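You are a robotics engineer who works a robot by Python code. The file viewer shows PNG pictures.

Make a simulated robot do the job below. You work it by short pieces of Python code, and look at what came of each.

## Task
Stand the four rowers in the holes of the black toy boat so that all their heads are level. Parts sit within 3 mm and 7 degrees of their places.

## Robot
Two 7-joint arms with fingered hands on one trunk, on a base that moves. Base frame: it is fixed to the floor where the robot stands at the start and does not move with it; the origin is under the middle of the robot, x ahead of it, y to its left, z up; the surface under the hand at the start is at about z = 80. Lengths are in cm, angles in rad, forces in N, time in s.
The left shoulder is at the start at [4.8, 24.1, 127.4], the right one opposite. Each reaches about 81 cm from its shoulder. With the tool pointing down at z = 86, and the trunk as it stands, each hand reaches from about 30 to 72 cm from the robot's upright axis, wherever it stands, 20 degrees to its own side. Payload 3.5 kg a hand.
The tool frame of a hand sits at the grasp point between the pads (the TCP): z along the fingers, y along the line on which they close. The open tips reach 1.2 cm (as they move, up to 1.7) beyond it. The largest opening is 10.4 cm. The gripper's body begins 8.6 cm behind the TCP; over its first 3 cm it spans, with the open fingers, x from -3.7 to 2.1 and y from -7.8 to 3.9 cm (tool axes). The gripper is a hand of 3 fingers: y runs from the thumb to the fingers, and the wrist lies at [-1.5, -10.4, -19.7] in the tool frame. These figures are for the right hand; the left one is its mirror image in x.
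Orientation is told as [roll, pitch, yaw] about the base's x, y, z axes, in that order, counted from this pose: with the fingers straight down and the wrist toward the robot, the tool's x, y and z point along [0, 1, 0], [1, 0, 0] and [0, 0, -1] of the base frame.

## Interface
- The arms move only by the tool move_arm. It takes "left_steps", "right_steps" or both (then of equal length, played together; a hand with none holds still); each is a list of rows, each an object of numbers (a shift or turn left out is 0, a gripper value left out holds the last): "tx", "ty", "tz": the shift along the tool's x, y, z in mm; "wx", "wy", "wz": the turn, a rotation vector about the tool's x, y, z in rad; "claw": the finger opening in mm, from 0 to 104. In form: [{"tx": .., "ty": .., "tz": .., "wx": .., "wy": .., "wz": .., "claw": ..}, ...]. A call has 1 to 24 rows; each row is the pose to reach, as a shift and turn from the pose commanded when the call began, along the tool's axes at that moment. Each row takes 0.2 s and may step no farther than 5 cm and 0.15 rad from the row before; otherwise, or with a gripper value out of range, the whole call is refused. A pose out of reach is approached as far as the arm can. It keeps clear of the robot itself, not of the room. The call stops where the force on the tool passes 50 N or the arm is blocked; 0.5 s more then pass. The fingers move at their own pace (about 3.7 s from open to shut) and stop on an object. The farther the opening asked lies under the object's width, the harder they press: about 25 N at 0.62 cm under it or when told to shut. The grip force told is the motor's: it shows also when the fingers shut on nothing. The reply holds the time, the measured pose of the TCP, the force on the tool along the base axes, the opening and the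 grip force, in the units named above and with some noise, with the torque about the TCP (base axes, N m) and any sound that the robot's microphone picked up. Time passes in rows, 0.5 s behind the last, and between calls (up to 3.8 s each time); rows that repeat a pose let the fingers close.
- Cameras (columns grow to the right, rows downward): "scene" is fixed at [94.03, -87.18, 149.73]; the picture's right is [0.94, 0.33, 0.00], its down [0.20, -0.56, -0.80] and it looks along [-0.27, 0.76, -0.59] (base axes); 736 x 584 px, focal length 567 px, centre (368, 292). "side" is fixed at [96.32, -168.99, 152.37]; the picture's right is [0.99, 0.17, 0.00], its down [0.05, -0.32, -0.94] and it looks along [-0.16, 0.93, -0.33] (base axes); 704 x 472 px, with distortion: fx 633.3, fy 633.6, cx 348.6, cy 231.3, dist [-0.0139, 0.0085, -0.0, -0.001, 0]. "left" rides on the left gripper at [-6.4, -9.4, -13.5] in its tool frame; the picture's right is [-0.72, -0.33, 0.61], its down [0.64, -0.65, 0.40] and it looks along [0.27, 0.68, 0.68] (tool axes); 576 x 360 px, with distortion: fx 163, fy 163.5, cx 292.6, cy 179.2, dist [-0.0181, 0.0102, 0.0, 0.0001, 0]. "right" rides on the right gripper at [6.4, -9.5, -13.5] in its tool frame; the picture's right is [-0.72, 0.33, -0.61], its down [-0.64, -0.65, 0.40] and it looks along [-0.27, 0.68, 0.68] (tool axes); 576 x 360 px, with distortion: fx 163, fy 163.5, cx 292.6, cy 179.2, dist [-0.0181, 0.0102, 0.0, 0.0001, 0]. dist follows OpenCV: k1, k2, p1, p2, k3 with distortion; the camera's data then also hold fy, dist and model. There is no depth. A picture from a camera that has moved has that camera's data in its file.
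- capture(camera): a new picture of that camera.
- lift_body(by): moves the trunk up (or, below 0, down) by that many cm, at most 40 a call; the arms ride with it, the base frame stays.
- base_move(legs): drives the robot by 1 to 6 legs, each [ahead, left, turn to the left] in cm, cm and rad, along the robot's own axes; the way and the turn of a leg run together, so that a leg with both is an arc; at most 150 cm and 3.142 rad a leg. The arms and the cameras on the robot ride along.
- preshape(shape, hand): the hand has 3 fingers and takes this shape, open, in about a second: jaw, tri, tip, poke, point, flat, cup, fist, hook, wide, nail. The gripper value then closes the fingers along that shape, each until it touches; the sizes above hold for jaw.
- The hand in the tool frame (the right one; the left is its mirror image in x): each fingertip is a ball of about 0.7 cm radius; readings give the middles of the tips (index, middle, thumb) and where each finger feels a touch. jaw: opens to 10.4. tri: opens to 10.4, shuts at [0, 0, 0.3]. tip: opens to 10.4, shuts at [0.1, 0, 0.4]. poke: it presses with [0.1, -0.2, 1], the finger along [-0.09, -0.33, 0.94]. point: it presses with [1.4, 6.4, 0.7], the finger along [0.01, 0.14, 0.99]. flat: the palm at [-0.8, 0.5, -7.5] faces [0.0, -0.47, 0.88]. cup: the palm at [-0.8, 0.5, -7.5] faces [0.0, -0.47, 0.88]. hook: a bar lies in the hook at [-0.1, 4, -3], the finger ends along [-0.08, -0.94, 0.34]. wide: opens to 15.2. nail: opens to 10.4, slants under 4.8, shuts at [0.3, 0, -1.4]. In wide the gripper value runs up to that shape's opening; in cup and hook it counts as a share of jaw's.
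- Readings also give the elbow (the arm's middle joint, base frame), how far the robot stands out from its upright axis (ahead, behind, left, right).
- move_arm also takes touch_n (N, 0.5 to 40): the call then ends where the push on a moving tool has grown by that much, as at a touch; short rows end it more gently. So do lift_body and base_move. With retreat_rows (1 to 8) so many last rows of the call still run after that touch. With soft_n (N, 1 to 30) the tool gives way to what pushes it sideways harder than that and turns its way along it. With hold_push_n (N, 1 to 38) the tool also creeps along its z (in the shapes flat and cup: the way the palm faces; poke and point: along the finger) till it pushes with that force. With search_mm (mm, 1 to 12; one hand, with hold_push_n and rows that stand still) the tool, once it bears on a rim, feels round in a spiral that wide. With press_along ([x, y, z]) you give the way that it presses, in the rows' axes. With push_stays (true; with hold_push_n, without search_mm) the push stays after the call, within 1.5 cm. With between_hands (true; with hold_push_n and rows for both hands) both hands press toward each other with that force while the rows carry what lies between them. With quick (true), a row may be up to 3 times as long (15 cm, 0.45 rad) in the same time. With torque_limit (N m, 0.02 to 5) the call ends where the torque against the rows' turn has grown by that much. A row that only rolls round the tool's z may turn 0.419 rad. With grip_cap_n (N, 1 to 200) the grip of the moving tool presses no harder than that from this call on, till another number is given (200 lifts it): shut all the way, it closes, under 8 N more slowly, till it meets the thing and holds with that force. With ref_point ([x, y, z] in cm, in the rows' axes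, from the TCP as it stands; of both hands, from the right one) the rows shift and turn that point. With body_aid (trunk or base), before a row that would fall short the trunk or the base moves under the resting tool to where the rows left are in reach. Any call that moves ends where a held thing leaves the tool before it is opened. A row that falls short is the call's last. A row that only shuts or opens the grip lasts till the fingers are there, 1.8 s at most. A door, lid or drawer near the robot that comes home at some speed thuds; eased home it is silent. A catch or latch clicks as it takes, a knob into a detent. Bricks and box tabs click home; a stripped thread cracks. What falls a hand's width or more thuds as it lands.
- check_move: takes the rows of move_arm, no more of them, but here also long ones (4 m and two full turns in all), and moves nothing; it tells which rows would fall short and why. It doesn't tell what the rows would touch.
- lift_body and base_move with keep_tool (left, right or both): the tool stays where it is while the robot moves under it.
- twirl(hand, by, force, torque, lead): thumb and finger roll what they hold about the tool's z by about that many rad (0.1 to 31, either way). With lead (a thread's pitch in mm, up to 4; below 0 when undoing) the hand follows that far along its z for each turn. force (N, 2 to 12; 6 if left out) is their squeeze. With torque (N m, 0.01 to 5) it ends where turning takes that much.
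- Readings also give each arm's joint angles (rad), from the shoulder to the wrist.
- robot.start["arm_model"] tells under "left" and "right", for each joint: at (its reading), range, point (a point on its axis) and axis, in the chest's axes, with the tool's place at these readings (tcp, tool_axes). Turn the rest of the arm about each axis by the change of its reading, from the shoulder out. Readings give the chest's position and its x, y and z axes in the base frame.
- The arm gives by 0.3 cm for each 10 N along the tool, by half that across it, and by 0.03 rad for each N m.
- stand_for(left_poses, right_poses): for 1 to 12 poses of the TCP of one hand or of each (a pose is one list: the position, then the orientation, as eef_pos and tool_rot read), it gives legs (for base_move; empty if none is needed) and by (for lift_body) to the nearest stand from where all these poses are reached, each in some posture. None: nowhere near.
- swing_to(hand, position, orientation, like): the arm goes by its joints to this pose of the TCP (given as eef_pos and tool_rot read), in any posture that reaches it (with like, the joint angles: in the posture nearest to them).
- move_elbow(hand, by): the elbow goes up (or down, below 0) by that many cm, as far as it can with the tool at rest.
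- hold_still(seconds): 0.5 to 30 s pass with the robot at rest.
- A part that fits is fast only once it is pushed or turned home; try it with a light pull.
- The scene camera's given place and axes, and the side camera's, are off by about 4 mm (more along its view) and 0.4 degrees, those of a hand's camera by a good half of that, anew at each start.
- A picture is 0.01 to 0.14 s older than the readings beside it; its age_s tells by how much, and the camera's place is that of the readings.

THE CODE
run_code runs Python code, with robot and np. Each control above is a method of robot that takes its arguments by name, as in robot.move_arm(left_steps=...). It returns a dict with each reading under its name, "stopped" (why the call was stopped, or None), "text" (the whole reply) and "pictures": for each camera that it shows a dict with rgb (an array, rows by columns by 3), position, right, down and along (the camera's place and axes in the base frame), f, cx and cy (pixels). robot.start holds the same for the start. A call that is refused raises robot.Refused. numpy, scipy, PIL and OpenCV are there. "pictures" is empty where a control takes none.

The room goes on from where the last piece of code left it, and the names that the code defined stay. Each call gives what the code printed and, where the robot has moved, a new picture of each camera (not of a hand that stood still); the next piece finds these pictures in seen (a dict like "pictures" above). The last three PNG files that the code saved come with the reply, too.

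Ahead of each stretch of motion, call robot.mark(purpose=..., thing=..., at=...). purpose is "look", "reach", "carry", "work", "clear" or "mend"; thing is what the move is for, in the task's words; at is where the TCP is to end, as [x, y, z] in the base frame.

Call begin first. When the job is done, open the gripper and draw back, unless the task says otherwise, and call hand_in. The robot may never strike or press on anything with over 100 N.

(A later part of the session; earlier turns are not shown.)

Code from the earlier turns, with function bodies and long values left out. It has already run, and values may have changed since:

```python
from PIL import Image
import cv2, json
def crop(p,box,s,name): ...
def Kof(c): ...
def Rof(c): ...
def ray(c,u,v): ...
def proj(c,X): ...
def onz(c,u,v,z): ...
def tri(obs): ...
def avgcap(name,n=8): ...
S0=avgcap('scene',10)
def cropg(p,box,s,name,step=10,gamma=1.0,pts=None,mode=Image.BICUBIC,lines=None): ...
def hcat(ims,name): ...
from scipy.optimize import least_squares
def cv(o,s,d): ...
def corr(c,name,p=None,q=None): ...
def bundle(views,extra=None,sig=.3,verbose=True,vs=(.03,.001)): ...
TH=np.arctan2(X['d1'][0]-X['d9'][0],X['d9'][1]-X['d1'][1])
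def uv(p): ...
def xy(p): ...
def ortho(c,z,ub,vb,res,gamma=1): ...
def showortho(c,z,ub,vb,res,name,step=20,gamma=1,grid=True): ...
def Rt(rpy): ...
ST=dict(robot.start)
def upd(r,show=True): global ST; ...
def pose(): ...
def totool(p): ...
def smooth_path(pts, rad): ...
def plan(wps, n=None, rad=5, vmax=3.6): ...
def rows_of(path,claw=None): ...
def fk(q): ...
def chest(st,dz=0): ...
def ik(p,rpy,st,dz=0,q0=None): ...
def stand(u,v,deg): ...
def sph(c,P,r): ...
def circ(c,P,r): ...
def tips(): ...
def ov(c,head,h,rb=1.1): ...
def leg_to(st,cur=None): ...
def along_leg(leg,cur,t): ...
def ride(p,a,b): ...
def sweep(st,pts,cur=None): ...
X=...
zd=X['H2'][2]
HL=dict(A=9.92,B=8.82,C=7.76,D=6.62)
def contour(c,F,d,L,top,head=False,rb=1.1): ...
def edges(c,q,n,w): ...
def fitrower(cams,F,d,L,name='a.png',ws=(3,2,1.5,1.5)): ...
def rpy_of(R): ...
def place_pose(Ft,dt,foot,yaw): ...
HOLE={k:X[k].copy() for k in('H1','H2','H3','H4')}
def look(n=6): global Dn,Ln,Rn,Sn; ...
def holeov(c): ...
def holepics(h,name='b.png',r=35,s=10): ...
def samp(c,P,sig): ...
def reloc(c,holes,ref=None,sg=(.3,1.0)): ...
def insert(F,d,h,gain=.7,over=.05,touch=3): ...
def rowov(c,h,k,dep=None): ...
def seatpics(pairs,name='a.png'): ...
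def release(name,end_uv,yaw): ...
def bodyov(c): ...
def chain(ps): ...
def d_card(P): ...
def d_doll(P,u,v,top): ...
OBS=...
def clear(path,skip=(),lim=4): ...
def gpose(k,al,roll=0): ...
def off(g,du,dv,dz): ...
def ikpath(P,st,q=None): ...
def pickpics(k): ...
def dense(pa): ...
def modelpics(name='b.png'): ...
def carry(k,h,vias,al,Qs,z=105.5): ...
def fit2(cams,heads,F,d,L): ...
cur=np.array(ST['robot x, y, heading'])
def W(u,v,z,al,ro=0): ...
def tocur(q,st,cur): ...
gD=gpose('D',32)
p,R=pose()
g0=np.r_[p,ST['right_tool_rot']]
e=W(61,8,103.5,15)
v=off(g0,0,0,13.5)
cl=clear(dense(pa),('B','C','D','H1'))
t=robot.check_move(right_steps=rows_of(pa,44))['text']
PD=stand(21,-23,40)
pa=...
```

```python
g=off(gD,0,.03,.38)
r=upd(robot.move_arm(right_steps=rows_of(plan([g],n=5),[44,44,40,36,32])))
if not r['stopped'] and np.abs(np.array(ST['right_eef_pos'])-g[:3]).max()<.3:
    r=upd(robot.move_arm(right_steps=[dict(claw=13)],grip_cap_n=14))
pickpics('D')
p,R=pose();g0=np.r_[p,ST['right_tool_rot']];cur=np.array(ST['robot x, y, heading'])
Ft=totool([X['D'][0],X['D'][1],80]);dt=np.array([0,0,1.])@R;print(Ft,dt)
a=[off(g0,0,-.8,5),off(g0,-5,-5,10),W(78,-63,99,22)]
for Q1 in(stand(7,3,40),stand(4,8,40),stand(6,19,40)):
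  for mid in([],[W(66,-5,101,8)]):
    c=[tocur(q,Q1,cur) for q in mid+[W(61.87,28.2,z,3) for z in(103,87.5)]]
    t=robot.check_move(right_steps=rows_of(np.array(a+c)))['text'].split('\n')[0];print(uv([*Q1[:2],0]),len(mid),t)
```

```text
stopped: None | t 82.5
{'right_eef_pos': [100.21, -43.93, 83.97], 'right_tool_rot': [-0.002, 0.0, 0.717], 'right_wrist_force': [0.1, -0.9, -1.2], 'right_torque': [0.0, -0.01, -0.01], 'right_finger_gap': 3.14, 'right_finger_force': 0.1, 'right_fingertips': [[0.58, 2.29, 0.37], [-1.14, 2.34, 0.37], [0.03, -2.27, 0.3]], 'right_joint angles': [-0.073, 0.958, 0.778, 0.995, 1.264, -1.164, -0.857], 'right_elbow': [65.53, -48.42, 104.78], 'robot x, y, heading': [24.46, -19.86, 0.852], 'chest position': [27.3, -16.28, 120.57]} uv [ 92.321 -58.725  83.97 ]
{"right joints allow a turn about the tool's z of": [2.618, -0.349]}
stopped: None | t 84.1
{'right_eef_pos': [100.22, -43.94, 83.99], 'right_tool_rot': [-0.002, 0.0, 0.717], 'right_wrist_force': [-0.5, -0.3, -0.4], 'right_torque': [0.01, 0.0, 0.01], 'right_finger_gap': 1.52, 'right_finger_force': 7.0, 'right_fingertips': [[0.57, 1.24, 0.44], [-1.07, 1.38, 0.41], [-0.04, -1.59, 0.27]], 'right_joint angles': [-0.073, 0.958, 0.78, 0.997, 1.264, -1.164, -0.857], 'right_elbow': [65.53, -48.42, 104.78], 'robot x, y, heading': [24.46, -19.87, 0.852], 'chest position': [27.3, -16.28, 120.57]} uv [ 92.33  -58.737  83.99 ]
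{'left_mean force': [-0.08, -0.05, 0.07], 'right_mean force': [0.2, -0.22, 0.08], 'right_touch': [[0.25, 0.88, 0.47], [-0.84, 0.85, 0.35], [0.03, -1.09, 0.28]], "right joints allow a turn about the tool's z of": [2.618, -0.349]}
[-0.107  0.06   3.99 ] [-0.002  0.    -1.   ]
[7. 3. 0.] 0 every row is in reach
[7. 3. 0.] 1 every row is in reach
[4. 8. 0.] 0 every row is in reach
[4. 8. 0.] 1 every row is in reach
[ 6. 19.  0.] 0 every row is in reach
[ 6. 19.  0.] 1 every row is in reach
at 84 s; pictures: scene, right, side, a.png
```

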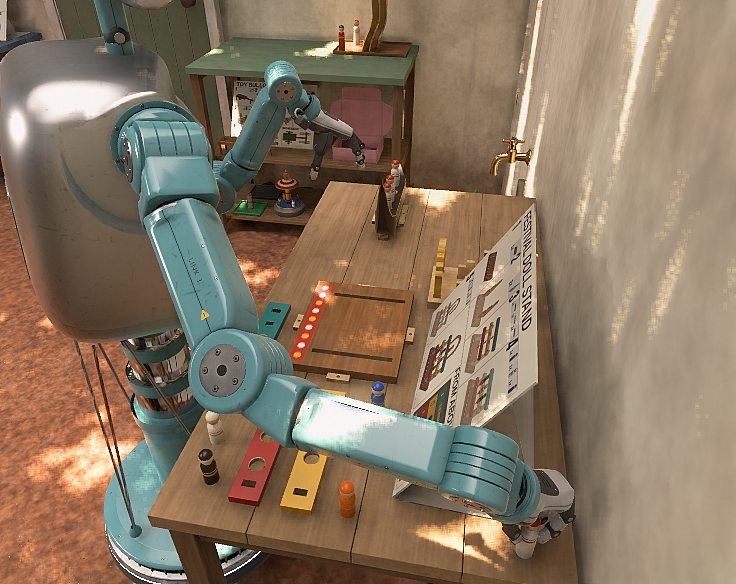

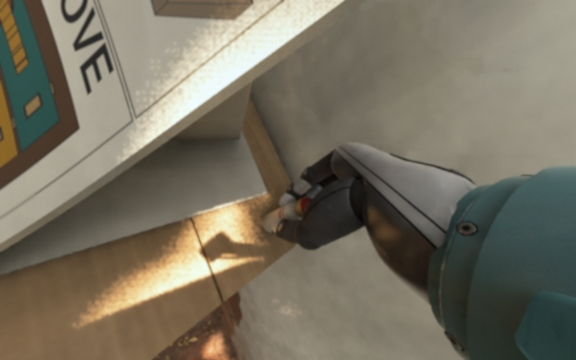

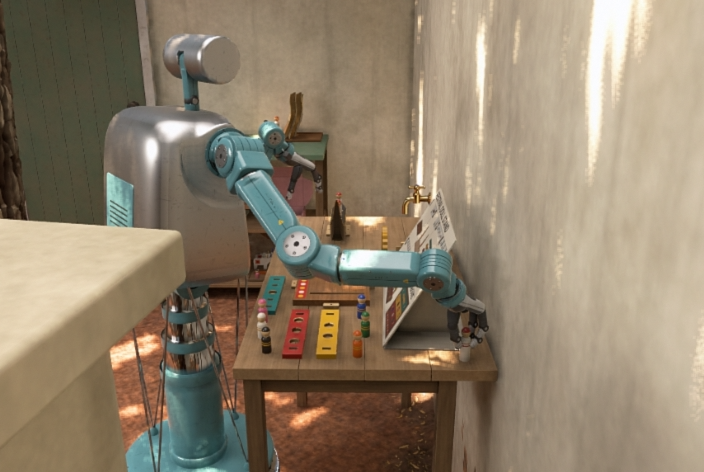

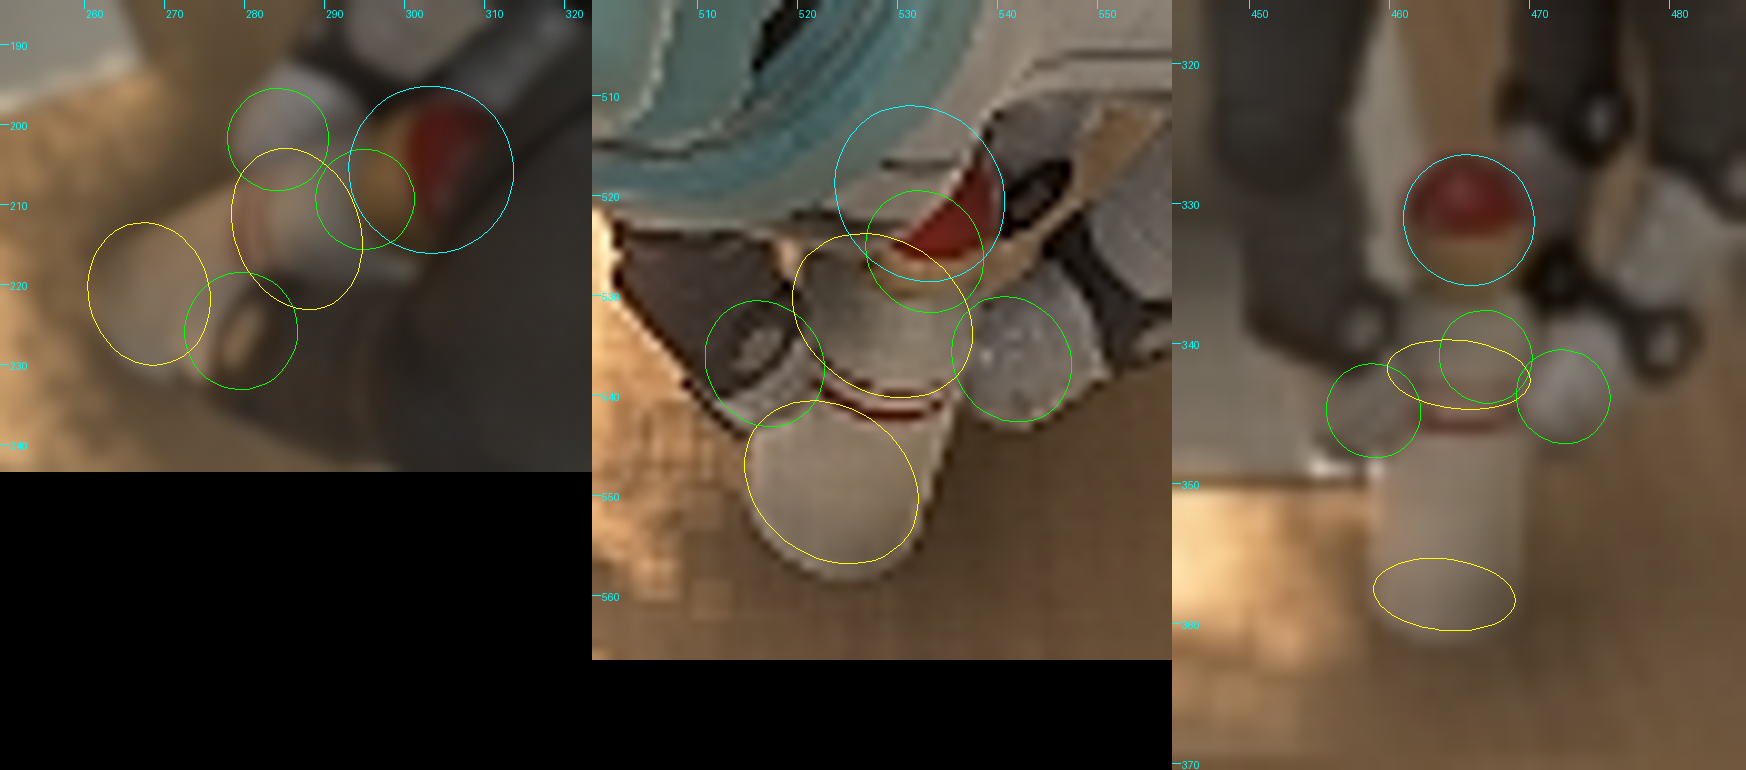

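```python
Qs=stand(5,9,0);Qs[2]=cur[2]
pa,ok=carry('D','H3',lambda g:[off(g,-.2,-1,5),off(g,-4,-5.5,10),off(g,-16.5,-5.5,15)],3,Qs,z=102)
sub=np.vstack([pa[1:],tocur(W(61.87,28.2,87.6,3),Qs,cur)])
t=robot.check_move(right_steps=rows_of(sub))['text'];print(t)
if ok and t.startswith('every'):
    robot.mark(purpose='carry',thing='shortest rower, to the shallowest hole of the boat',at=[float(HOLE['H3'][0]),float(HOLE['H3'][1]),88.4])
    r=upd(robot.move_arm(right_steps=rows_of(pa)))
    cur=np.array(ST['robot x, y, heading'])
    t=robot.check_move(right_steps=rows_of(np.array([tocur(W(61.87,28.2,87.6,3),Qs,cur)])))['text'];print(t)
    if not r['stopped'] and ST['right_finger_force']>2 and t.startswith('every'):
        r=upd(robot.base_move(legs=[leg_to(Qs)]))
        look();p,R=pose()
        F,d=fitrower([(Rn,(1.2,.5),False),(Ln,(2.3,2.3),False),(Sn,(2.5,2.5),True)],p+R@[-.25,-.05,4],R@dt,HL['D'],ws=(4,3,2,1.5))
```

```text
24 max step 4.8306484483093275 [ 78.009  -4.401 102.   ] [(1.6, 'mid', 'wall'), (2.7, 'idx', 'wall'), (2.7, 'palm', 'wall'), (2.8, 'cam', 'card'), (3.9, 'mid', 'card')]
every row is in reach
right fingertips at the last pose, as now bent (base frame): [[78.8, 8.5, 101.9], [79.2, 6.8, 101.9], [76.1, 7.3, 102.0]]
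every row is in reach
right fingertips at the last pose, as now bent (base frame): [[78.7, 8.7, 87.5], [79.1, 7.1, 87.5], [76.0, 7.6, 87.6]]
stopped: None | t 90.0
{'right_eef_pos': [77.61, 7.57, 102.2], 'right_tool_rot': [0.002, 0.003, 0.211], 'right_wrist_force': [-0.4, 0.2, 0.4], 'right_torque': [0.0, -0.02, -0.02], 'right_finger_gap': 1.52, 'right_finger_force': 6.1, 'right_fingertips': [[0.57, 1.24, 0.44], [-1.07, 1.38, 0.41], [0.13, -1.72, 0.23]], 'right_joint angles': [1.482, 0.653, -1.222, 1.81, 0.784, -1.874, 1.566], 'right_elbow': [75.48, -22.21, 115.46], 'robot x, y, heading': [24.46, -19.86, 0.852], 'chest position': [27.33, -16.24, 120.38]} uv [ 77.855  -4.377 102.2  ]
{'right_touch': [[0.29, 0.8, 0.4], [-0.75, 0.97, 0.35], [0.01, -1.12, 0.27]], "right joints allow a turn about the tool's z of": [1.92, -2.967]}
every row is in reach
right fingertips at the last pose, as now bent (base frame): [[78.9, 8.7, 87.3], [79.3, 7.0, 87.3], [76.1, 7.6, 87.4]]
stopped: None | t 92.4
{'right_eef_pos': [56.65, 37.13, 102.37], 'right_tool_rot': [0.004, 0.005, 0.203], 'right_wrist_force': [0.7, -0.2, 0.4], 'right_torque': [0.03, 0.05, 0.03], 'right_finger_gap': 1.55, 'right_finger_force': 6.6, 'right_fingertips': [[0.57, 1.14, 0.38], [-1.07, 1.38, 0.41], [0.13, -1.72, 0.23]], 'right_joint angles': [1.482, 0.649, -1.222, 1.806, 0.782, -1.881, 1.573], 'right_elbow': [54.56, 7.36, 115.59], 'robot x, y, heading': [3.08, 10.07, 0.849], 'chest position': [6.41, 13.4, 120.34]} uv [ 61.658  28.039 102.37 ]
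{'right_touch': [[0.4, 0.82, 0.4], [-0.81, 0.91, 0.39], [-0.04, -1.12, 0.38]]}
fit rms [(25, 0.35), (35, 0.41)]
foot uv [61.625 27.352 97.772] dir uv [-0.09   0.525  0.846] | tool foot [-0.702 -0.044  4.595] tool dir [ 0.532 -0.068 -0.844]
at 92 s; pictures: scene, right, left, side, a.png
```

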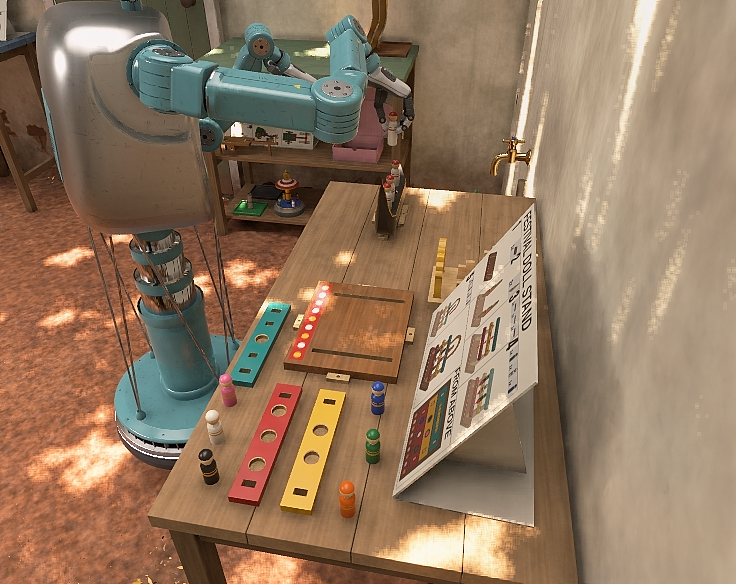

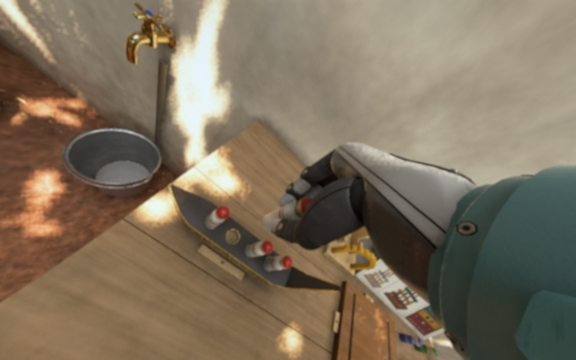

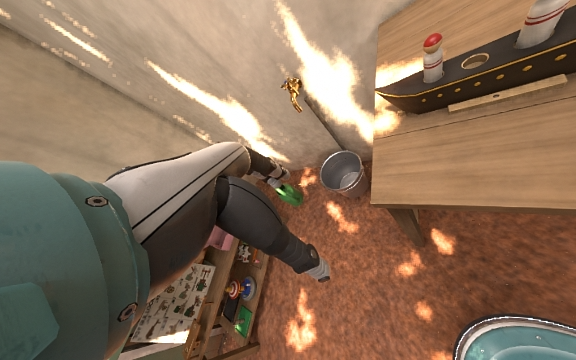

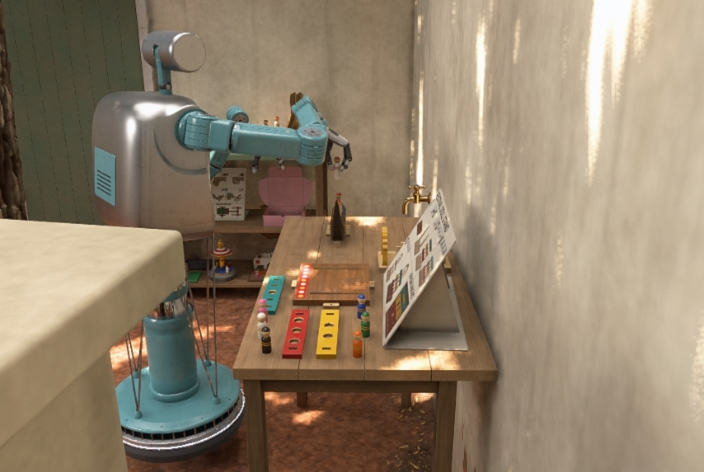

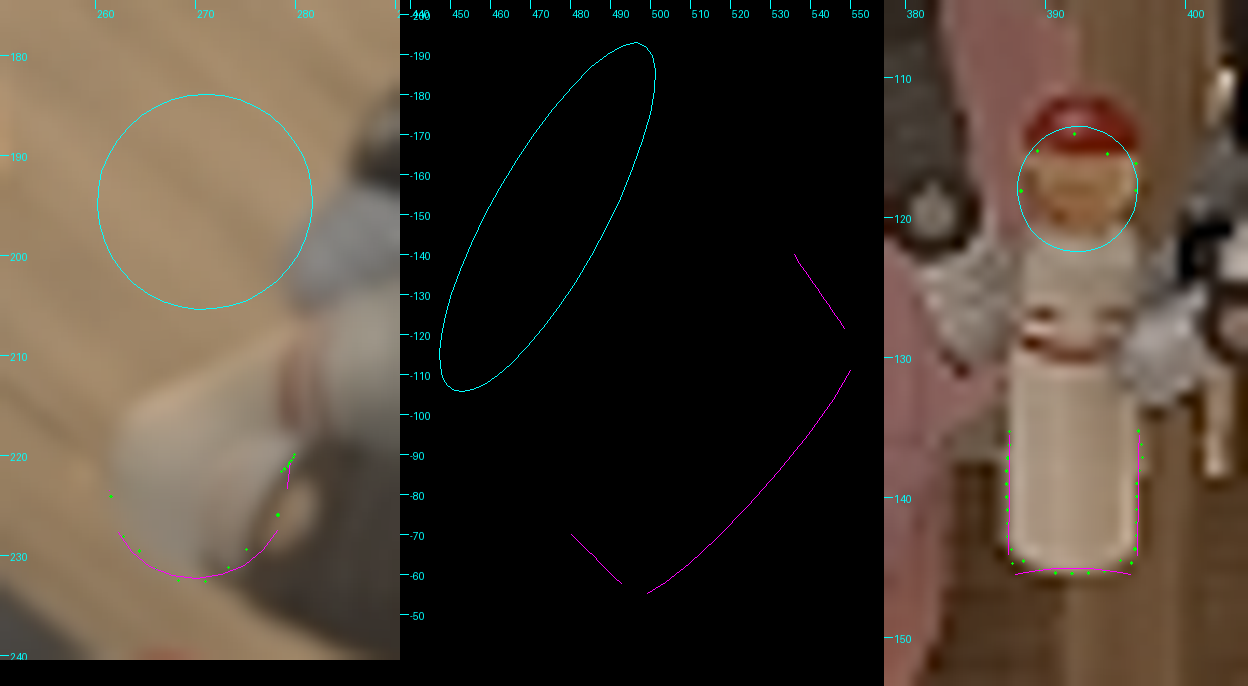

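```python
Hd=tri([(Rn,304.8,207),(Sn,392.5,116.5)]);Fd=tri([(Rn,269.3,223),(Sn,391.9,143.8)]);print(totool(Hd[0]),Hd[1],totool(Fd[0]),Fd[1])
F=Fd[0];d=(Hd[0]-F)/np.linalg.norm(Hd[0]-F);print(np.linalg.norm(Hd[0]-F),uv(d))
hcat([cropg(c,bx,s,None,gamma=.8,lines=[(sph(c,F+d*HL['D'],1.02),(0,255,255)),(circ(c,F,1.1),(255,0,255)),(circ(c,F+d*(HL['D']-2.85),1.1),(255,255,0))]) for c,bx,s in((Rn,(250,185,320,245),11),(Sn,(380,105,405,152),14))],'a.png')
```

```text
[-0.271 -0.185 -2.461] [array([ 0., -0.]), array([-0.,  0.])] [-0.327 -0.172  4.161] [array([ 0.2, -0.5]), array([-0.2,  0.1])]
6.621801054340269 [0.003 0.005 1.   ]
at 92 s; pictures: a.png
```

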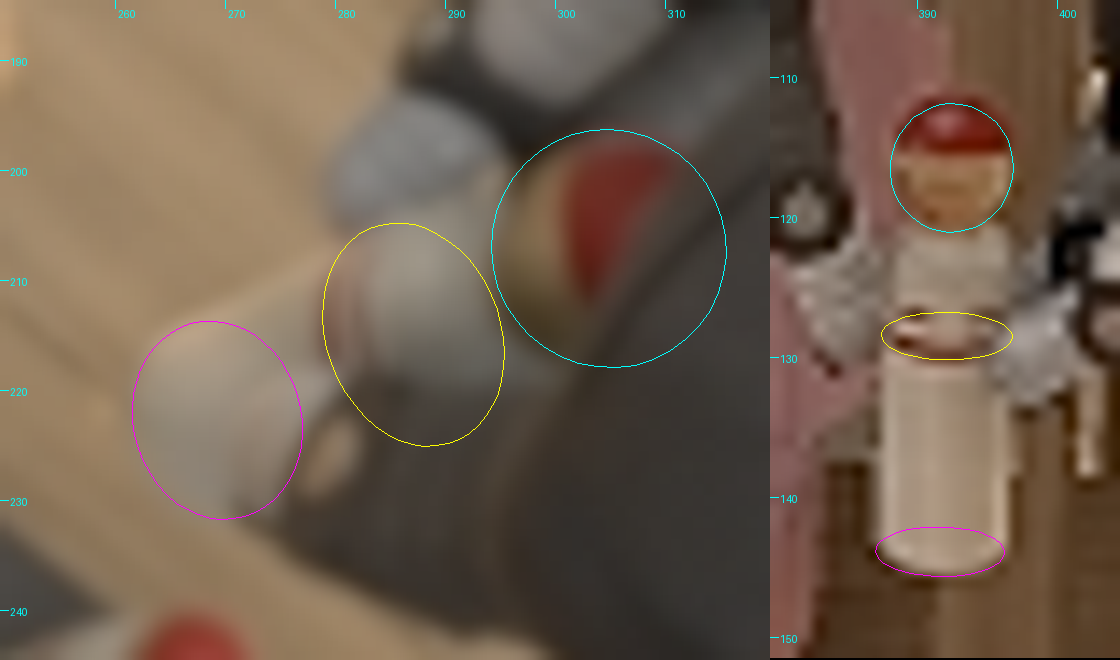

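```python
Ft=totool(F);dt=d@pose()[1]
tg=place_pose(Ft,dt,HOLE['H3']+[0,0,.8],ST['right_tool_rot'][2]);print(tg)
pa=plan([tg],n=6);t=robot.check_move(right_steps=rows_of(np.vstack([pa,off(tg,0,0,-2.2)])))['text'];print(t,clear(pa,'BCD'))
if t.startswith('every'):
    r=upd(robot.move_arm(right_steps=rows_of(pa)))
    look();p,R=pose();F=p+R@Ft;d=R@dt
    G=[X['g%d'%i] for i in range(1,10)]+[X['bs']]
    def prepics(F,d,Rr,Lr):
        hcat([cropg(c,bx,s,None,gamma=.8,pts=proj(c,G),lines=[(sph(c,F+d*HL['D'],1.02),(0,255,255)),(circ(c,F,1.1),(255,0,255)),(circ(c,F+d*(HL['D']-2.85),1.1),(255,255,0)),(circ(c,HOLE['H3'],1.33),(0,255,0))]) for c,bx,s in((Rr,(225,185,320,275),7),(Lr,(435,0,525,105),7),(Sn,(382,148,404,200),12))],'a.png')
    prepics(F,d,Rn,Ln);print(uv(F-HOLE['H3']))
    hcat([showortho(c,zd,(57,68),(21,35),.02,None,step=1,gamma=.8,grid=False) for c in(Rn,Ln)],'b.png')
```

```text
[56.989 37.42  90.469  0.009  0.002  0.203]
every row is in reach
right fingertips at the last pose, as now bent (base frame): [[58.1, 38.3, 87.8], [58.5, 36.6, 87.8], [55.3, 37.2, 87.9]] [(2.7, 'idx', 'H4'), (3.0, 'mid', 'H2'), (3.2, 'thumb', 'H4'), (3.4, 'thumb', 'H2')]
stopped: None | t 94.6
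{'right_eef_pos': [56.95, 37.66, 90.46], 'right_tool_rot': [0.009, -0.003, 0.202], 'right_wrist_force': [-0.2, 0.1, 0.8], 'right_torque': [-0.01, -0.02, -0.01], 'right_finger_gap': 1.55, 'right_finger_force': 6.5, 'right_fingertips': [[0.57, 1.14, 0.38], [-1.07, 1.38, 0.41], [0.13, -1.72, 0.23]], 'right_joint angles': [1.281, 0.648, -1.337, 1.737, 0.593, -1.66, 1.658], 'right_elbow': [53.62, 6.49, 110.03], 'robot x, y, heading': [3.05, 10.12, 0.849], 'chest position': [6.35, 13.47, 120.54]} uv [62.035 28.517 90.46 ]
{'right_touch': [[0.26, 0.79, 0.38], [-0.76, 0.93, 0.38], [0.02, -1.13, 0.31]], "right joints allow a turn about the tool's z of": [1.745, -2.793]}
[0.018 0.246 0.79 ]
at 95 s; pictures: scene, right, side, a.png, b.png
```

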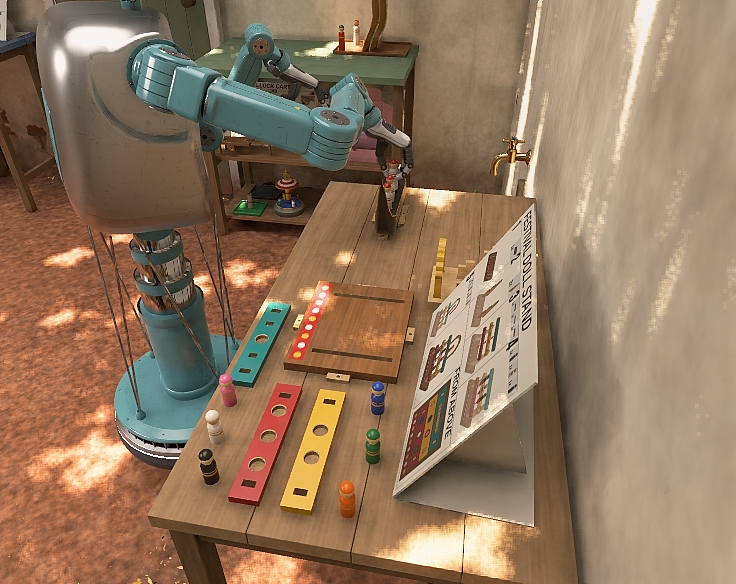

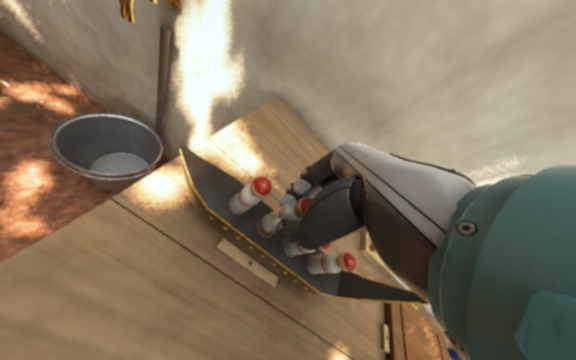

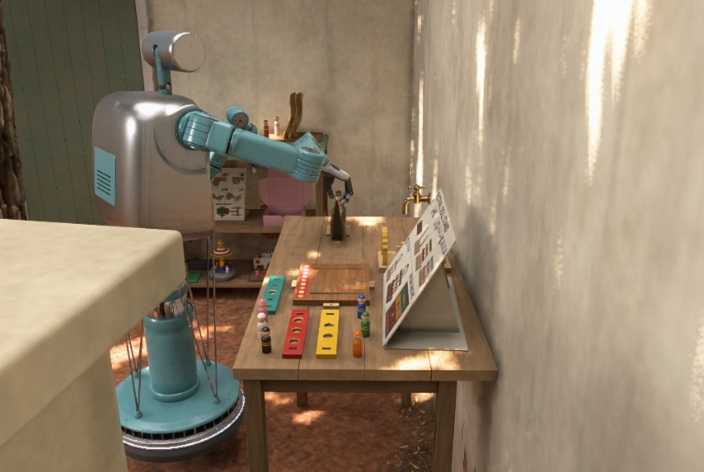

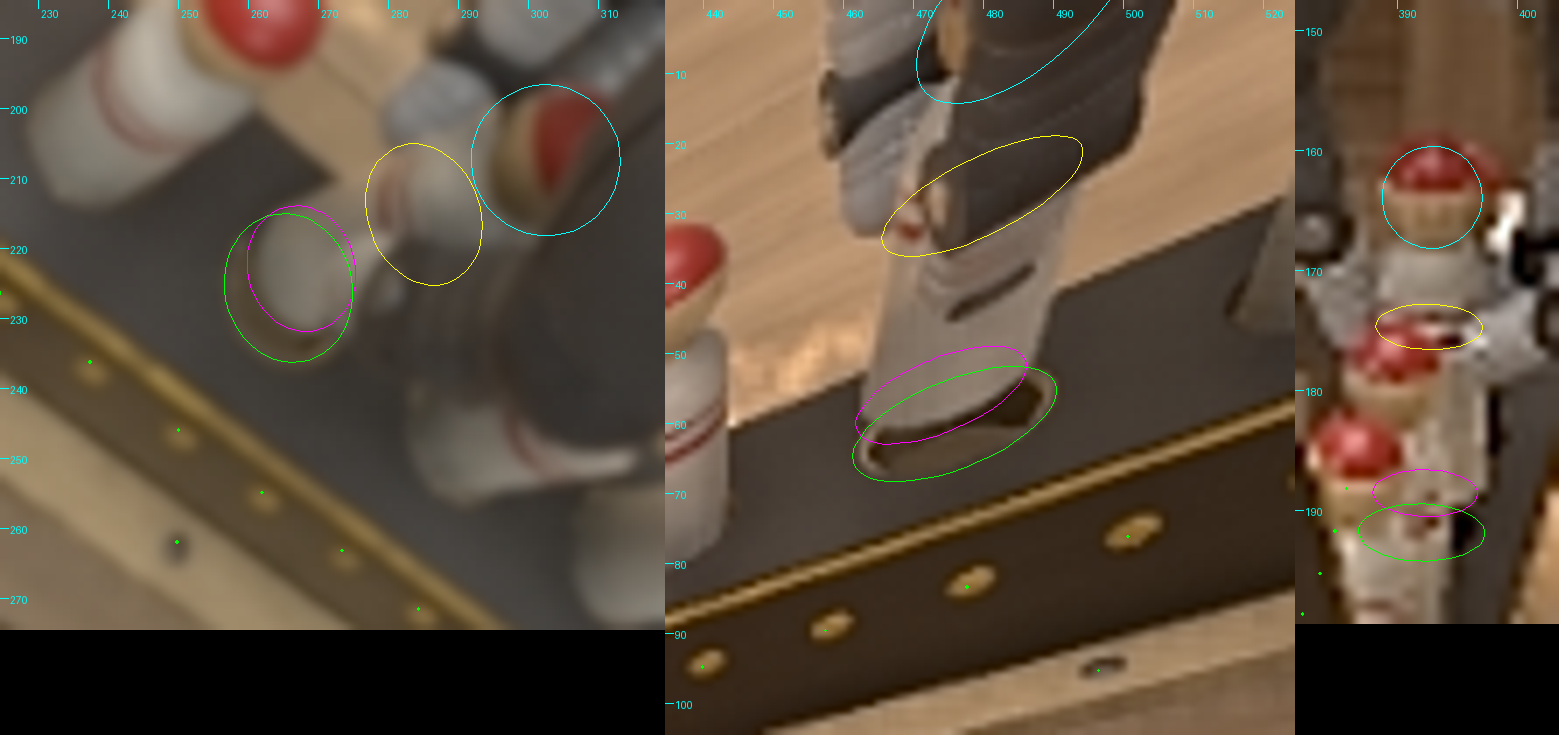

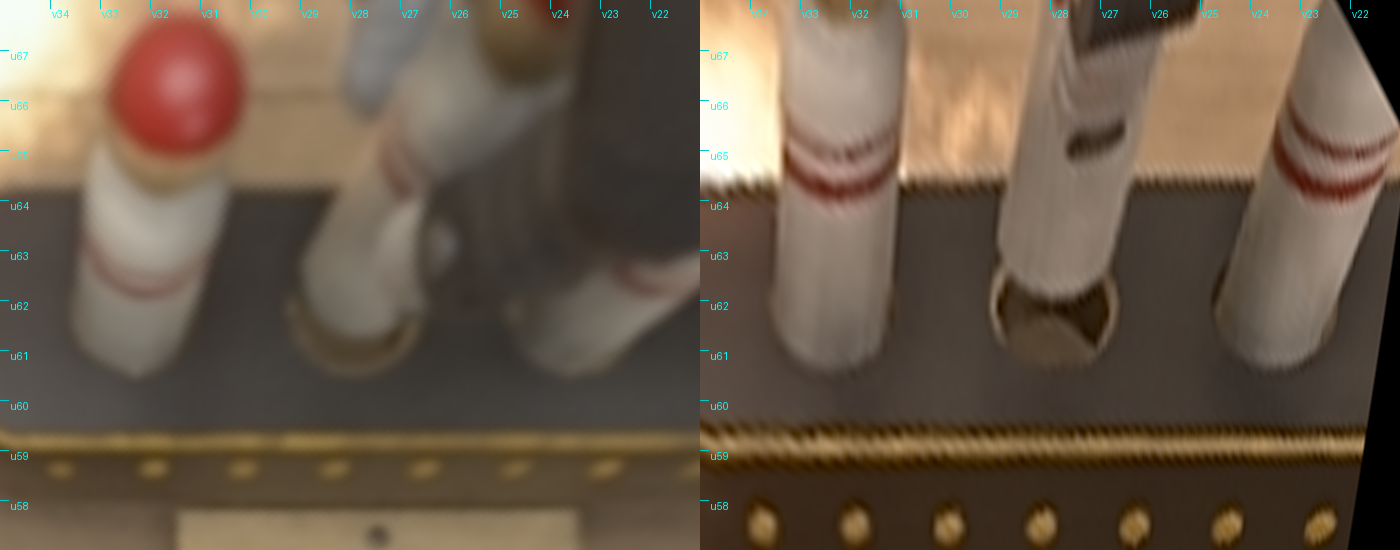

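```python
Rr=dict(Rn);Rr['position']=Rn['position']+xy([.07,.02,0]);Lr=dict(Ln);Lr['position']=Ln['position']+xy([-.1,.06,0])
x=F.copy()
for w in(3,2,1.5):
    E=[]
    for c,top in((Rr,(1.2,1.2)),(Lr,(1.5,1.5))):
        q,n=contour(c,x,d,HL['D'],top);e,ok=edges(c,q,n,w)
        if c is Rr: ok&=q[:,0]+.6*(q[:,1]-230)<269.5
        E.append((c,top,e,ok,n))
    s=least_squares(lambda x:np.concatenate([((contour(c,x,d,HL['D'],top)[0]-e)*n).sum(1)[ok] for c,top,e,ok,n in E]),x,loss='soft_l1',f_scale=.5);x=s.x
o=uv(x-HOLE['H3']);print('foot-hole',o,np.sqrt((s.fun**2).mean()),[e[3].sum() for e in E])
man=np.array([.08,.22,.9])
if np.abs(o-man).max()<.15:
    F=HOLE['H3']+xy((o+man)/2)
    r=insert(F,np.array([0,0,1.]),'H3',over=.03)
    look();seatpics([('H2','A'),('H4','B'),('H3','D')])
```

```text
foot-hole [0.175 0.16  0.806] 0.2373514824722699 [np.int64(18), np.int64(26)]
rows 9 end [56.853 37.453 88.427  0.009 -0.003  0.202]
stopped: None | t 96.6
{'right_eef_pos': [56.93, 37.16, 88.45], 'right_tool_rot': [0.009, -0.002, 0.202], 'right_wrist_force': [-0.2, -0.2, -0.5], 'right_torque': [0.02, 0.02, 0.0], 'right_finger_gap': 1.55, 'right_finger_force': 6.5, 'right_fingertips': [[0.57, 1.14, 0.38], [-1.07, 1.38, 0.41], [0.13, -1.72, 0.23]], 'right_joint angles': [1.243, 0.648, -1.349, 1.723, 0.56, -1.625, 1.674], 'right_elbow': [53.0, 6.07, 109.5], 'robot x, y, heading': [3.05, 10.12, 0.849], 'chest position': [6.35, 13.47, 120.54]} uv [61.939 28.025 88.45 ]
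{'right_touch': [[0.3, 0.79, 0.45], [-0.72, 0.98, 0.41], [0.04, -1.09, 0.26]], "right joints allow a turn about the tool's z of": [1.745, -2.793]}
at 97 s; pictures: scene, right, side, a.png
```

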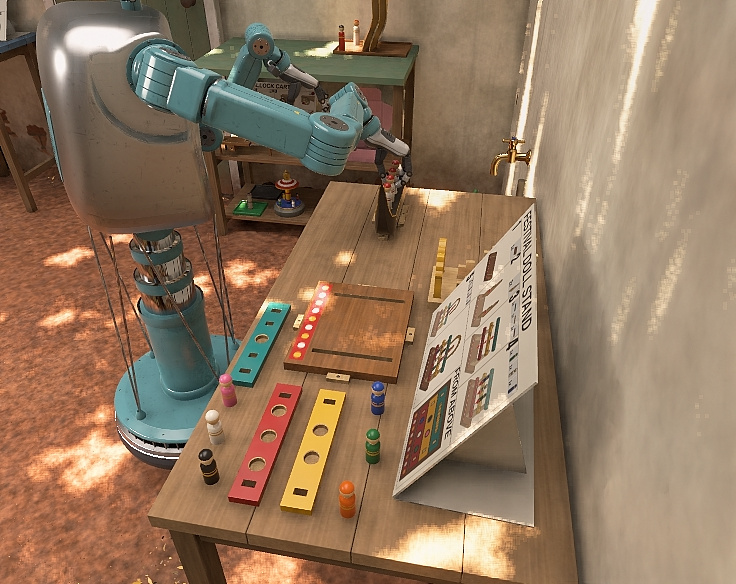

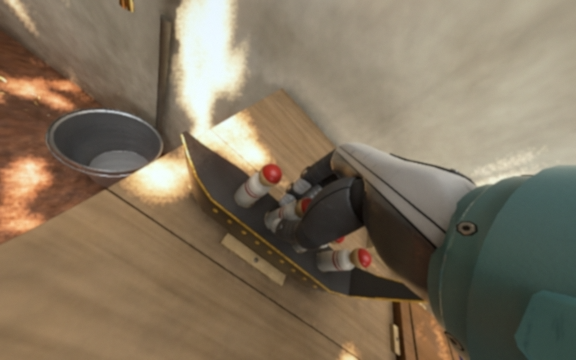

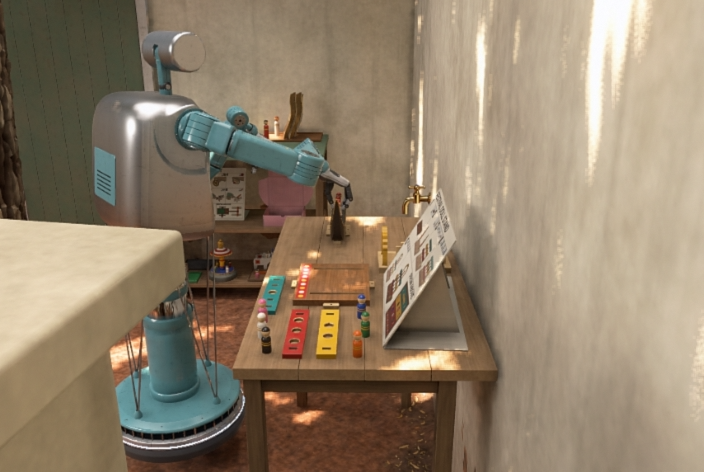

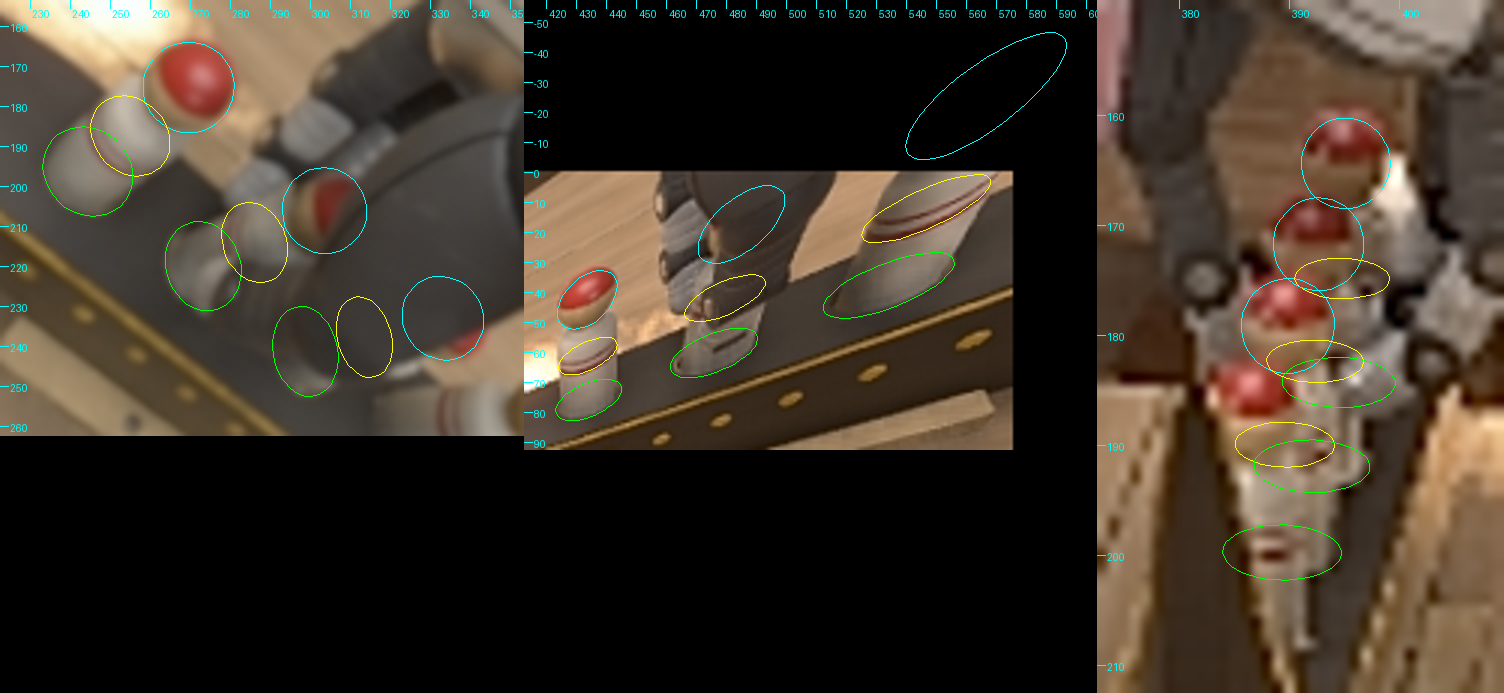

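```python
p,R=pose();g0=np.r_[p,ST['right_tool_rot']];e=W(51,19,106,8)
pa=plan([off(g0,0,0,12),e],rad=5);t=robot.check_move(right_steps=rows_of(pa,44))['text'];print(t,clear(dense(pa),'BCD'))
if t.startswith('every'):
    robot.mark(purpose='clear',thing='shortest rower',at=[float(v) for v in e[:3]])
    r=upd(robot.move_arm(right_steps=[dict(claw=46.)]+rows_of(pa,[46 if q[2]<97 else 80 for q in pa])))
    look(10);seatpics([('H1','C'),('H2','A'),('H3','D'),('H4','B')])
    # side view on the boat's middle plane, from the right hand camera
    vs=np.arange(36,15,-.016);zs=np.arange(94,84,-.016);V,Z=np.meshgrid(vs,zs)
    q=proj(Rn,xy(np.stack([np.full_like(V,61.86),V,Z],-1).reshape(-1,3))).reshape(*V.shape,2).astype(np.float32)
    Image.fromarray(cv2.remap(Rn['rgbf'].astype(np.float32),q[...,0],q[...,1],cv2.INTER_CUBIC).clip(0,255).astype(np.uint8)).save('b.png')
    def capc(c,P,rad):
        a=c['rgbf'];q=proj(c,P);yy,xx=np.mgrid[:a.shape[0],:a.shape[1]]
        red=np.clip(((a[...,0]-2*a[...,1]+a[...,2])/(a[...,0]+20)-.1)/.12,0,1)
        for i in range(3):
            w=red*(np.hypot(xx-q[0],yy-q[1])<rad);q=np.array([(w*xx).sum(),(w*yy).sum()])/w.sum()
        return q
    for h in HOLE:
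        P_=HOLE[h]+[0,0,6];t=tri([(Rn,*capc(Rn,P_,9)),(Sn,*capc(Sn,P_,4.2))]);print(h,'cap',uv(t[0]),'off hole',uv(t[0]-HOLE[h]),t[1])
    df=np.abs(Sn['rgbf']-S0['rgbf']).max(2)
    hcat([cropg(Sn,(140,150,600,584),2,None,step=0),Image.fromarray((df*3).clip(0,255).astype(np.uint8)).crop((140,150,600,584)).resize((920,868)).convert('RGB')],'c.png')
```

```text
every row is in reach
right fingertips at the last pose, as now bent (base frame): [[48.5, 27.6, 105.6], [49.1, 26.0, 105.6], [45.8, 26.3, 105.7]] [(2.8, 'idx', 'H4'), (2.8, 'mid', 'H2'), (3.2, 'thumb', 'H2'), (3.3, 'thumb', 'H4')]
stopped: None | t 100.7
{'right_eef_pos': [47.58, 26.52, 106.09], 'right_tool_rot': [0.001, 0.001, 0.289], 'right_wrist_force': [-0.1, 0.1, 0.8], 'right_torque': [-0.01, 0.04, -0.01], 'right_finger_gap': 7.89, 'right_finger_force': 0.0, 'right_fingertips': [[0.63, 4.65, 0.4], [-1.11, 4.7, 0.41], [0.01, -4.87, 0.3]], 'right_joint angles': [1.915, 0.887, -1.562, 2.389, 1.204, -1.878, 1.967], 'right_elbow': [55.73, 0.36, 124.55], 'robot x, y, heading': [3.05, 10.12, 0.849], 'chest position': [6.34, 13.41, 120.38]} uv [ 51.073  18.939 106.09 ]
{"right joints allow a turn about the tool's z of": [1.571, -4.712]}
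H1 cap [61.682 19.093 91.688] off hole [-0.174 -0.1    6.183] [array([ 0.2, -0.4]), array([-0.3,  0.2])]
H2 cap [61.707 23.427 91.719] off hole [-0.148 -0.187  6.21 ] [array([ 0.2, -0.3]), array([-0.3,  0.2])]
H3 cap [61.726 27.77  91.673] off hole [-0.146 -0.203  6.167] [array([ 0.3, -0.5]), array([-0.4,  0.3])]
H4 cap [61.762 32.254 91.661] off hole [-0.075 -0.132  6.157] [array([ 0.4, -0.9]), array([-0.6,  0.5])]
at 101 s; pictures: scene, right, side, a.png, b.png, c.png
```

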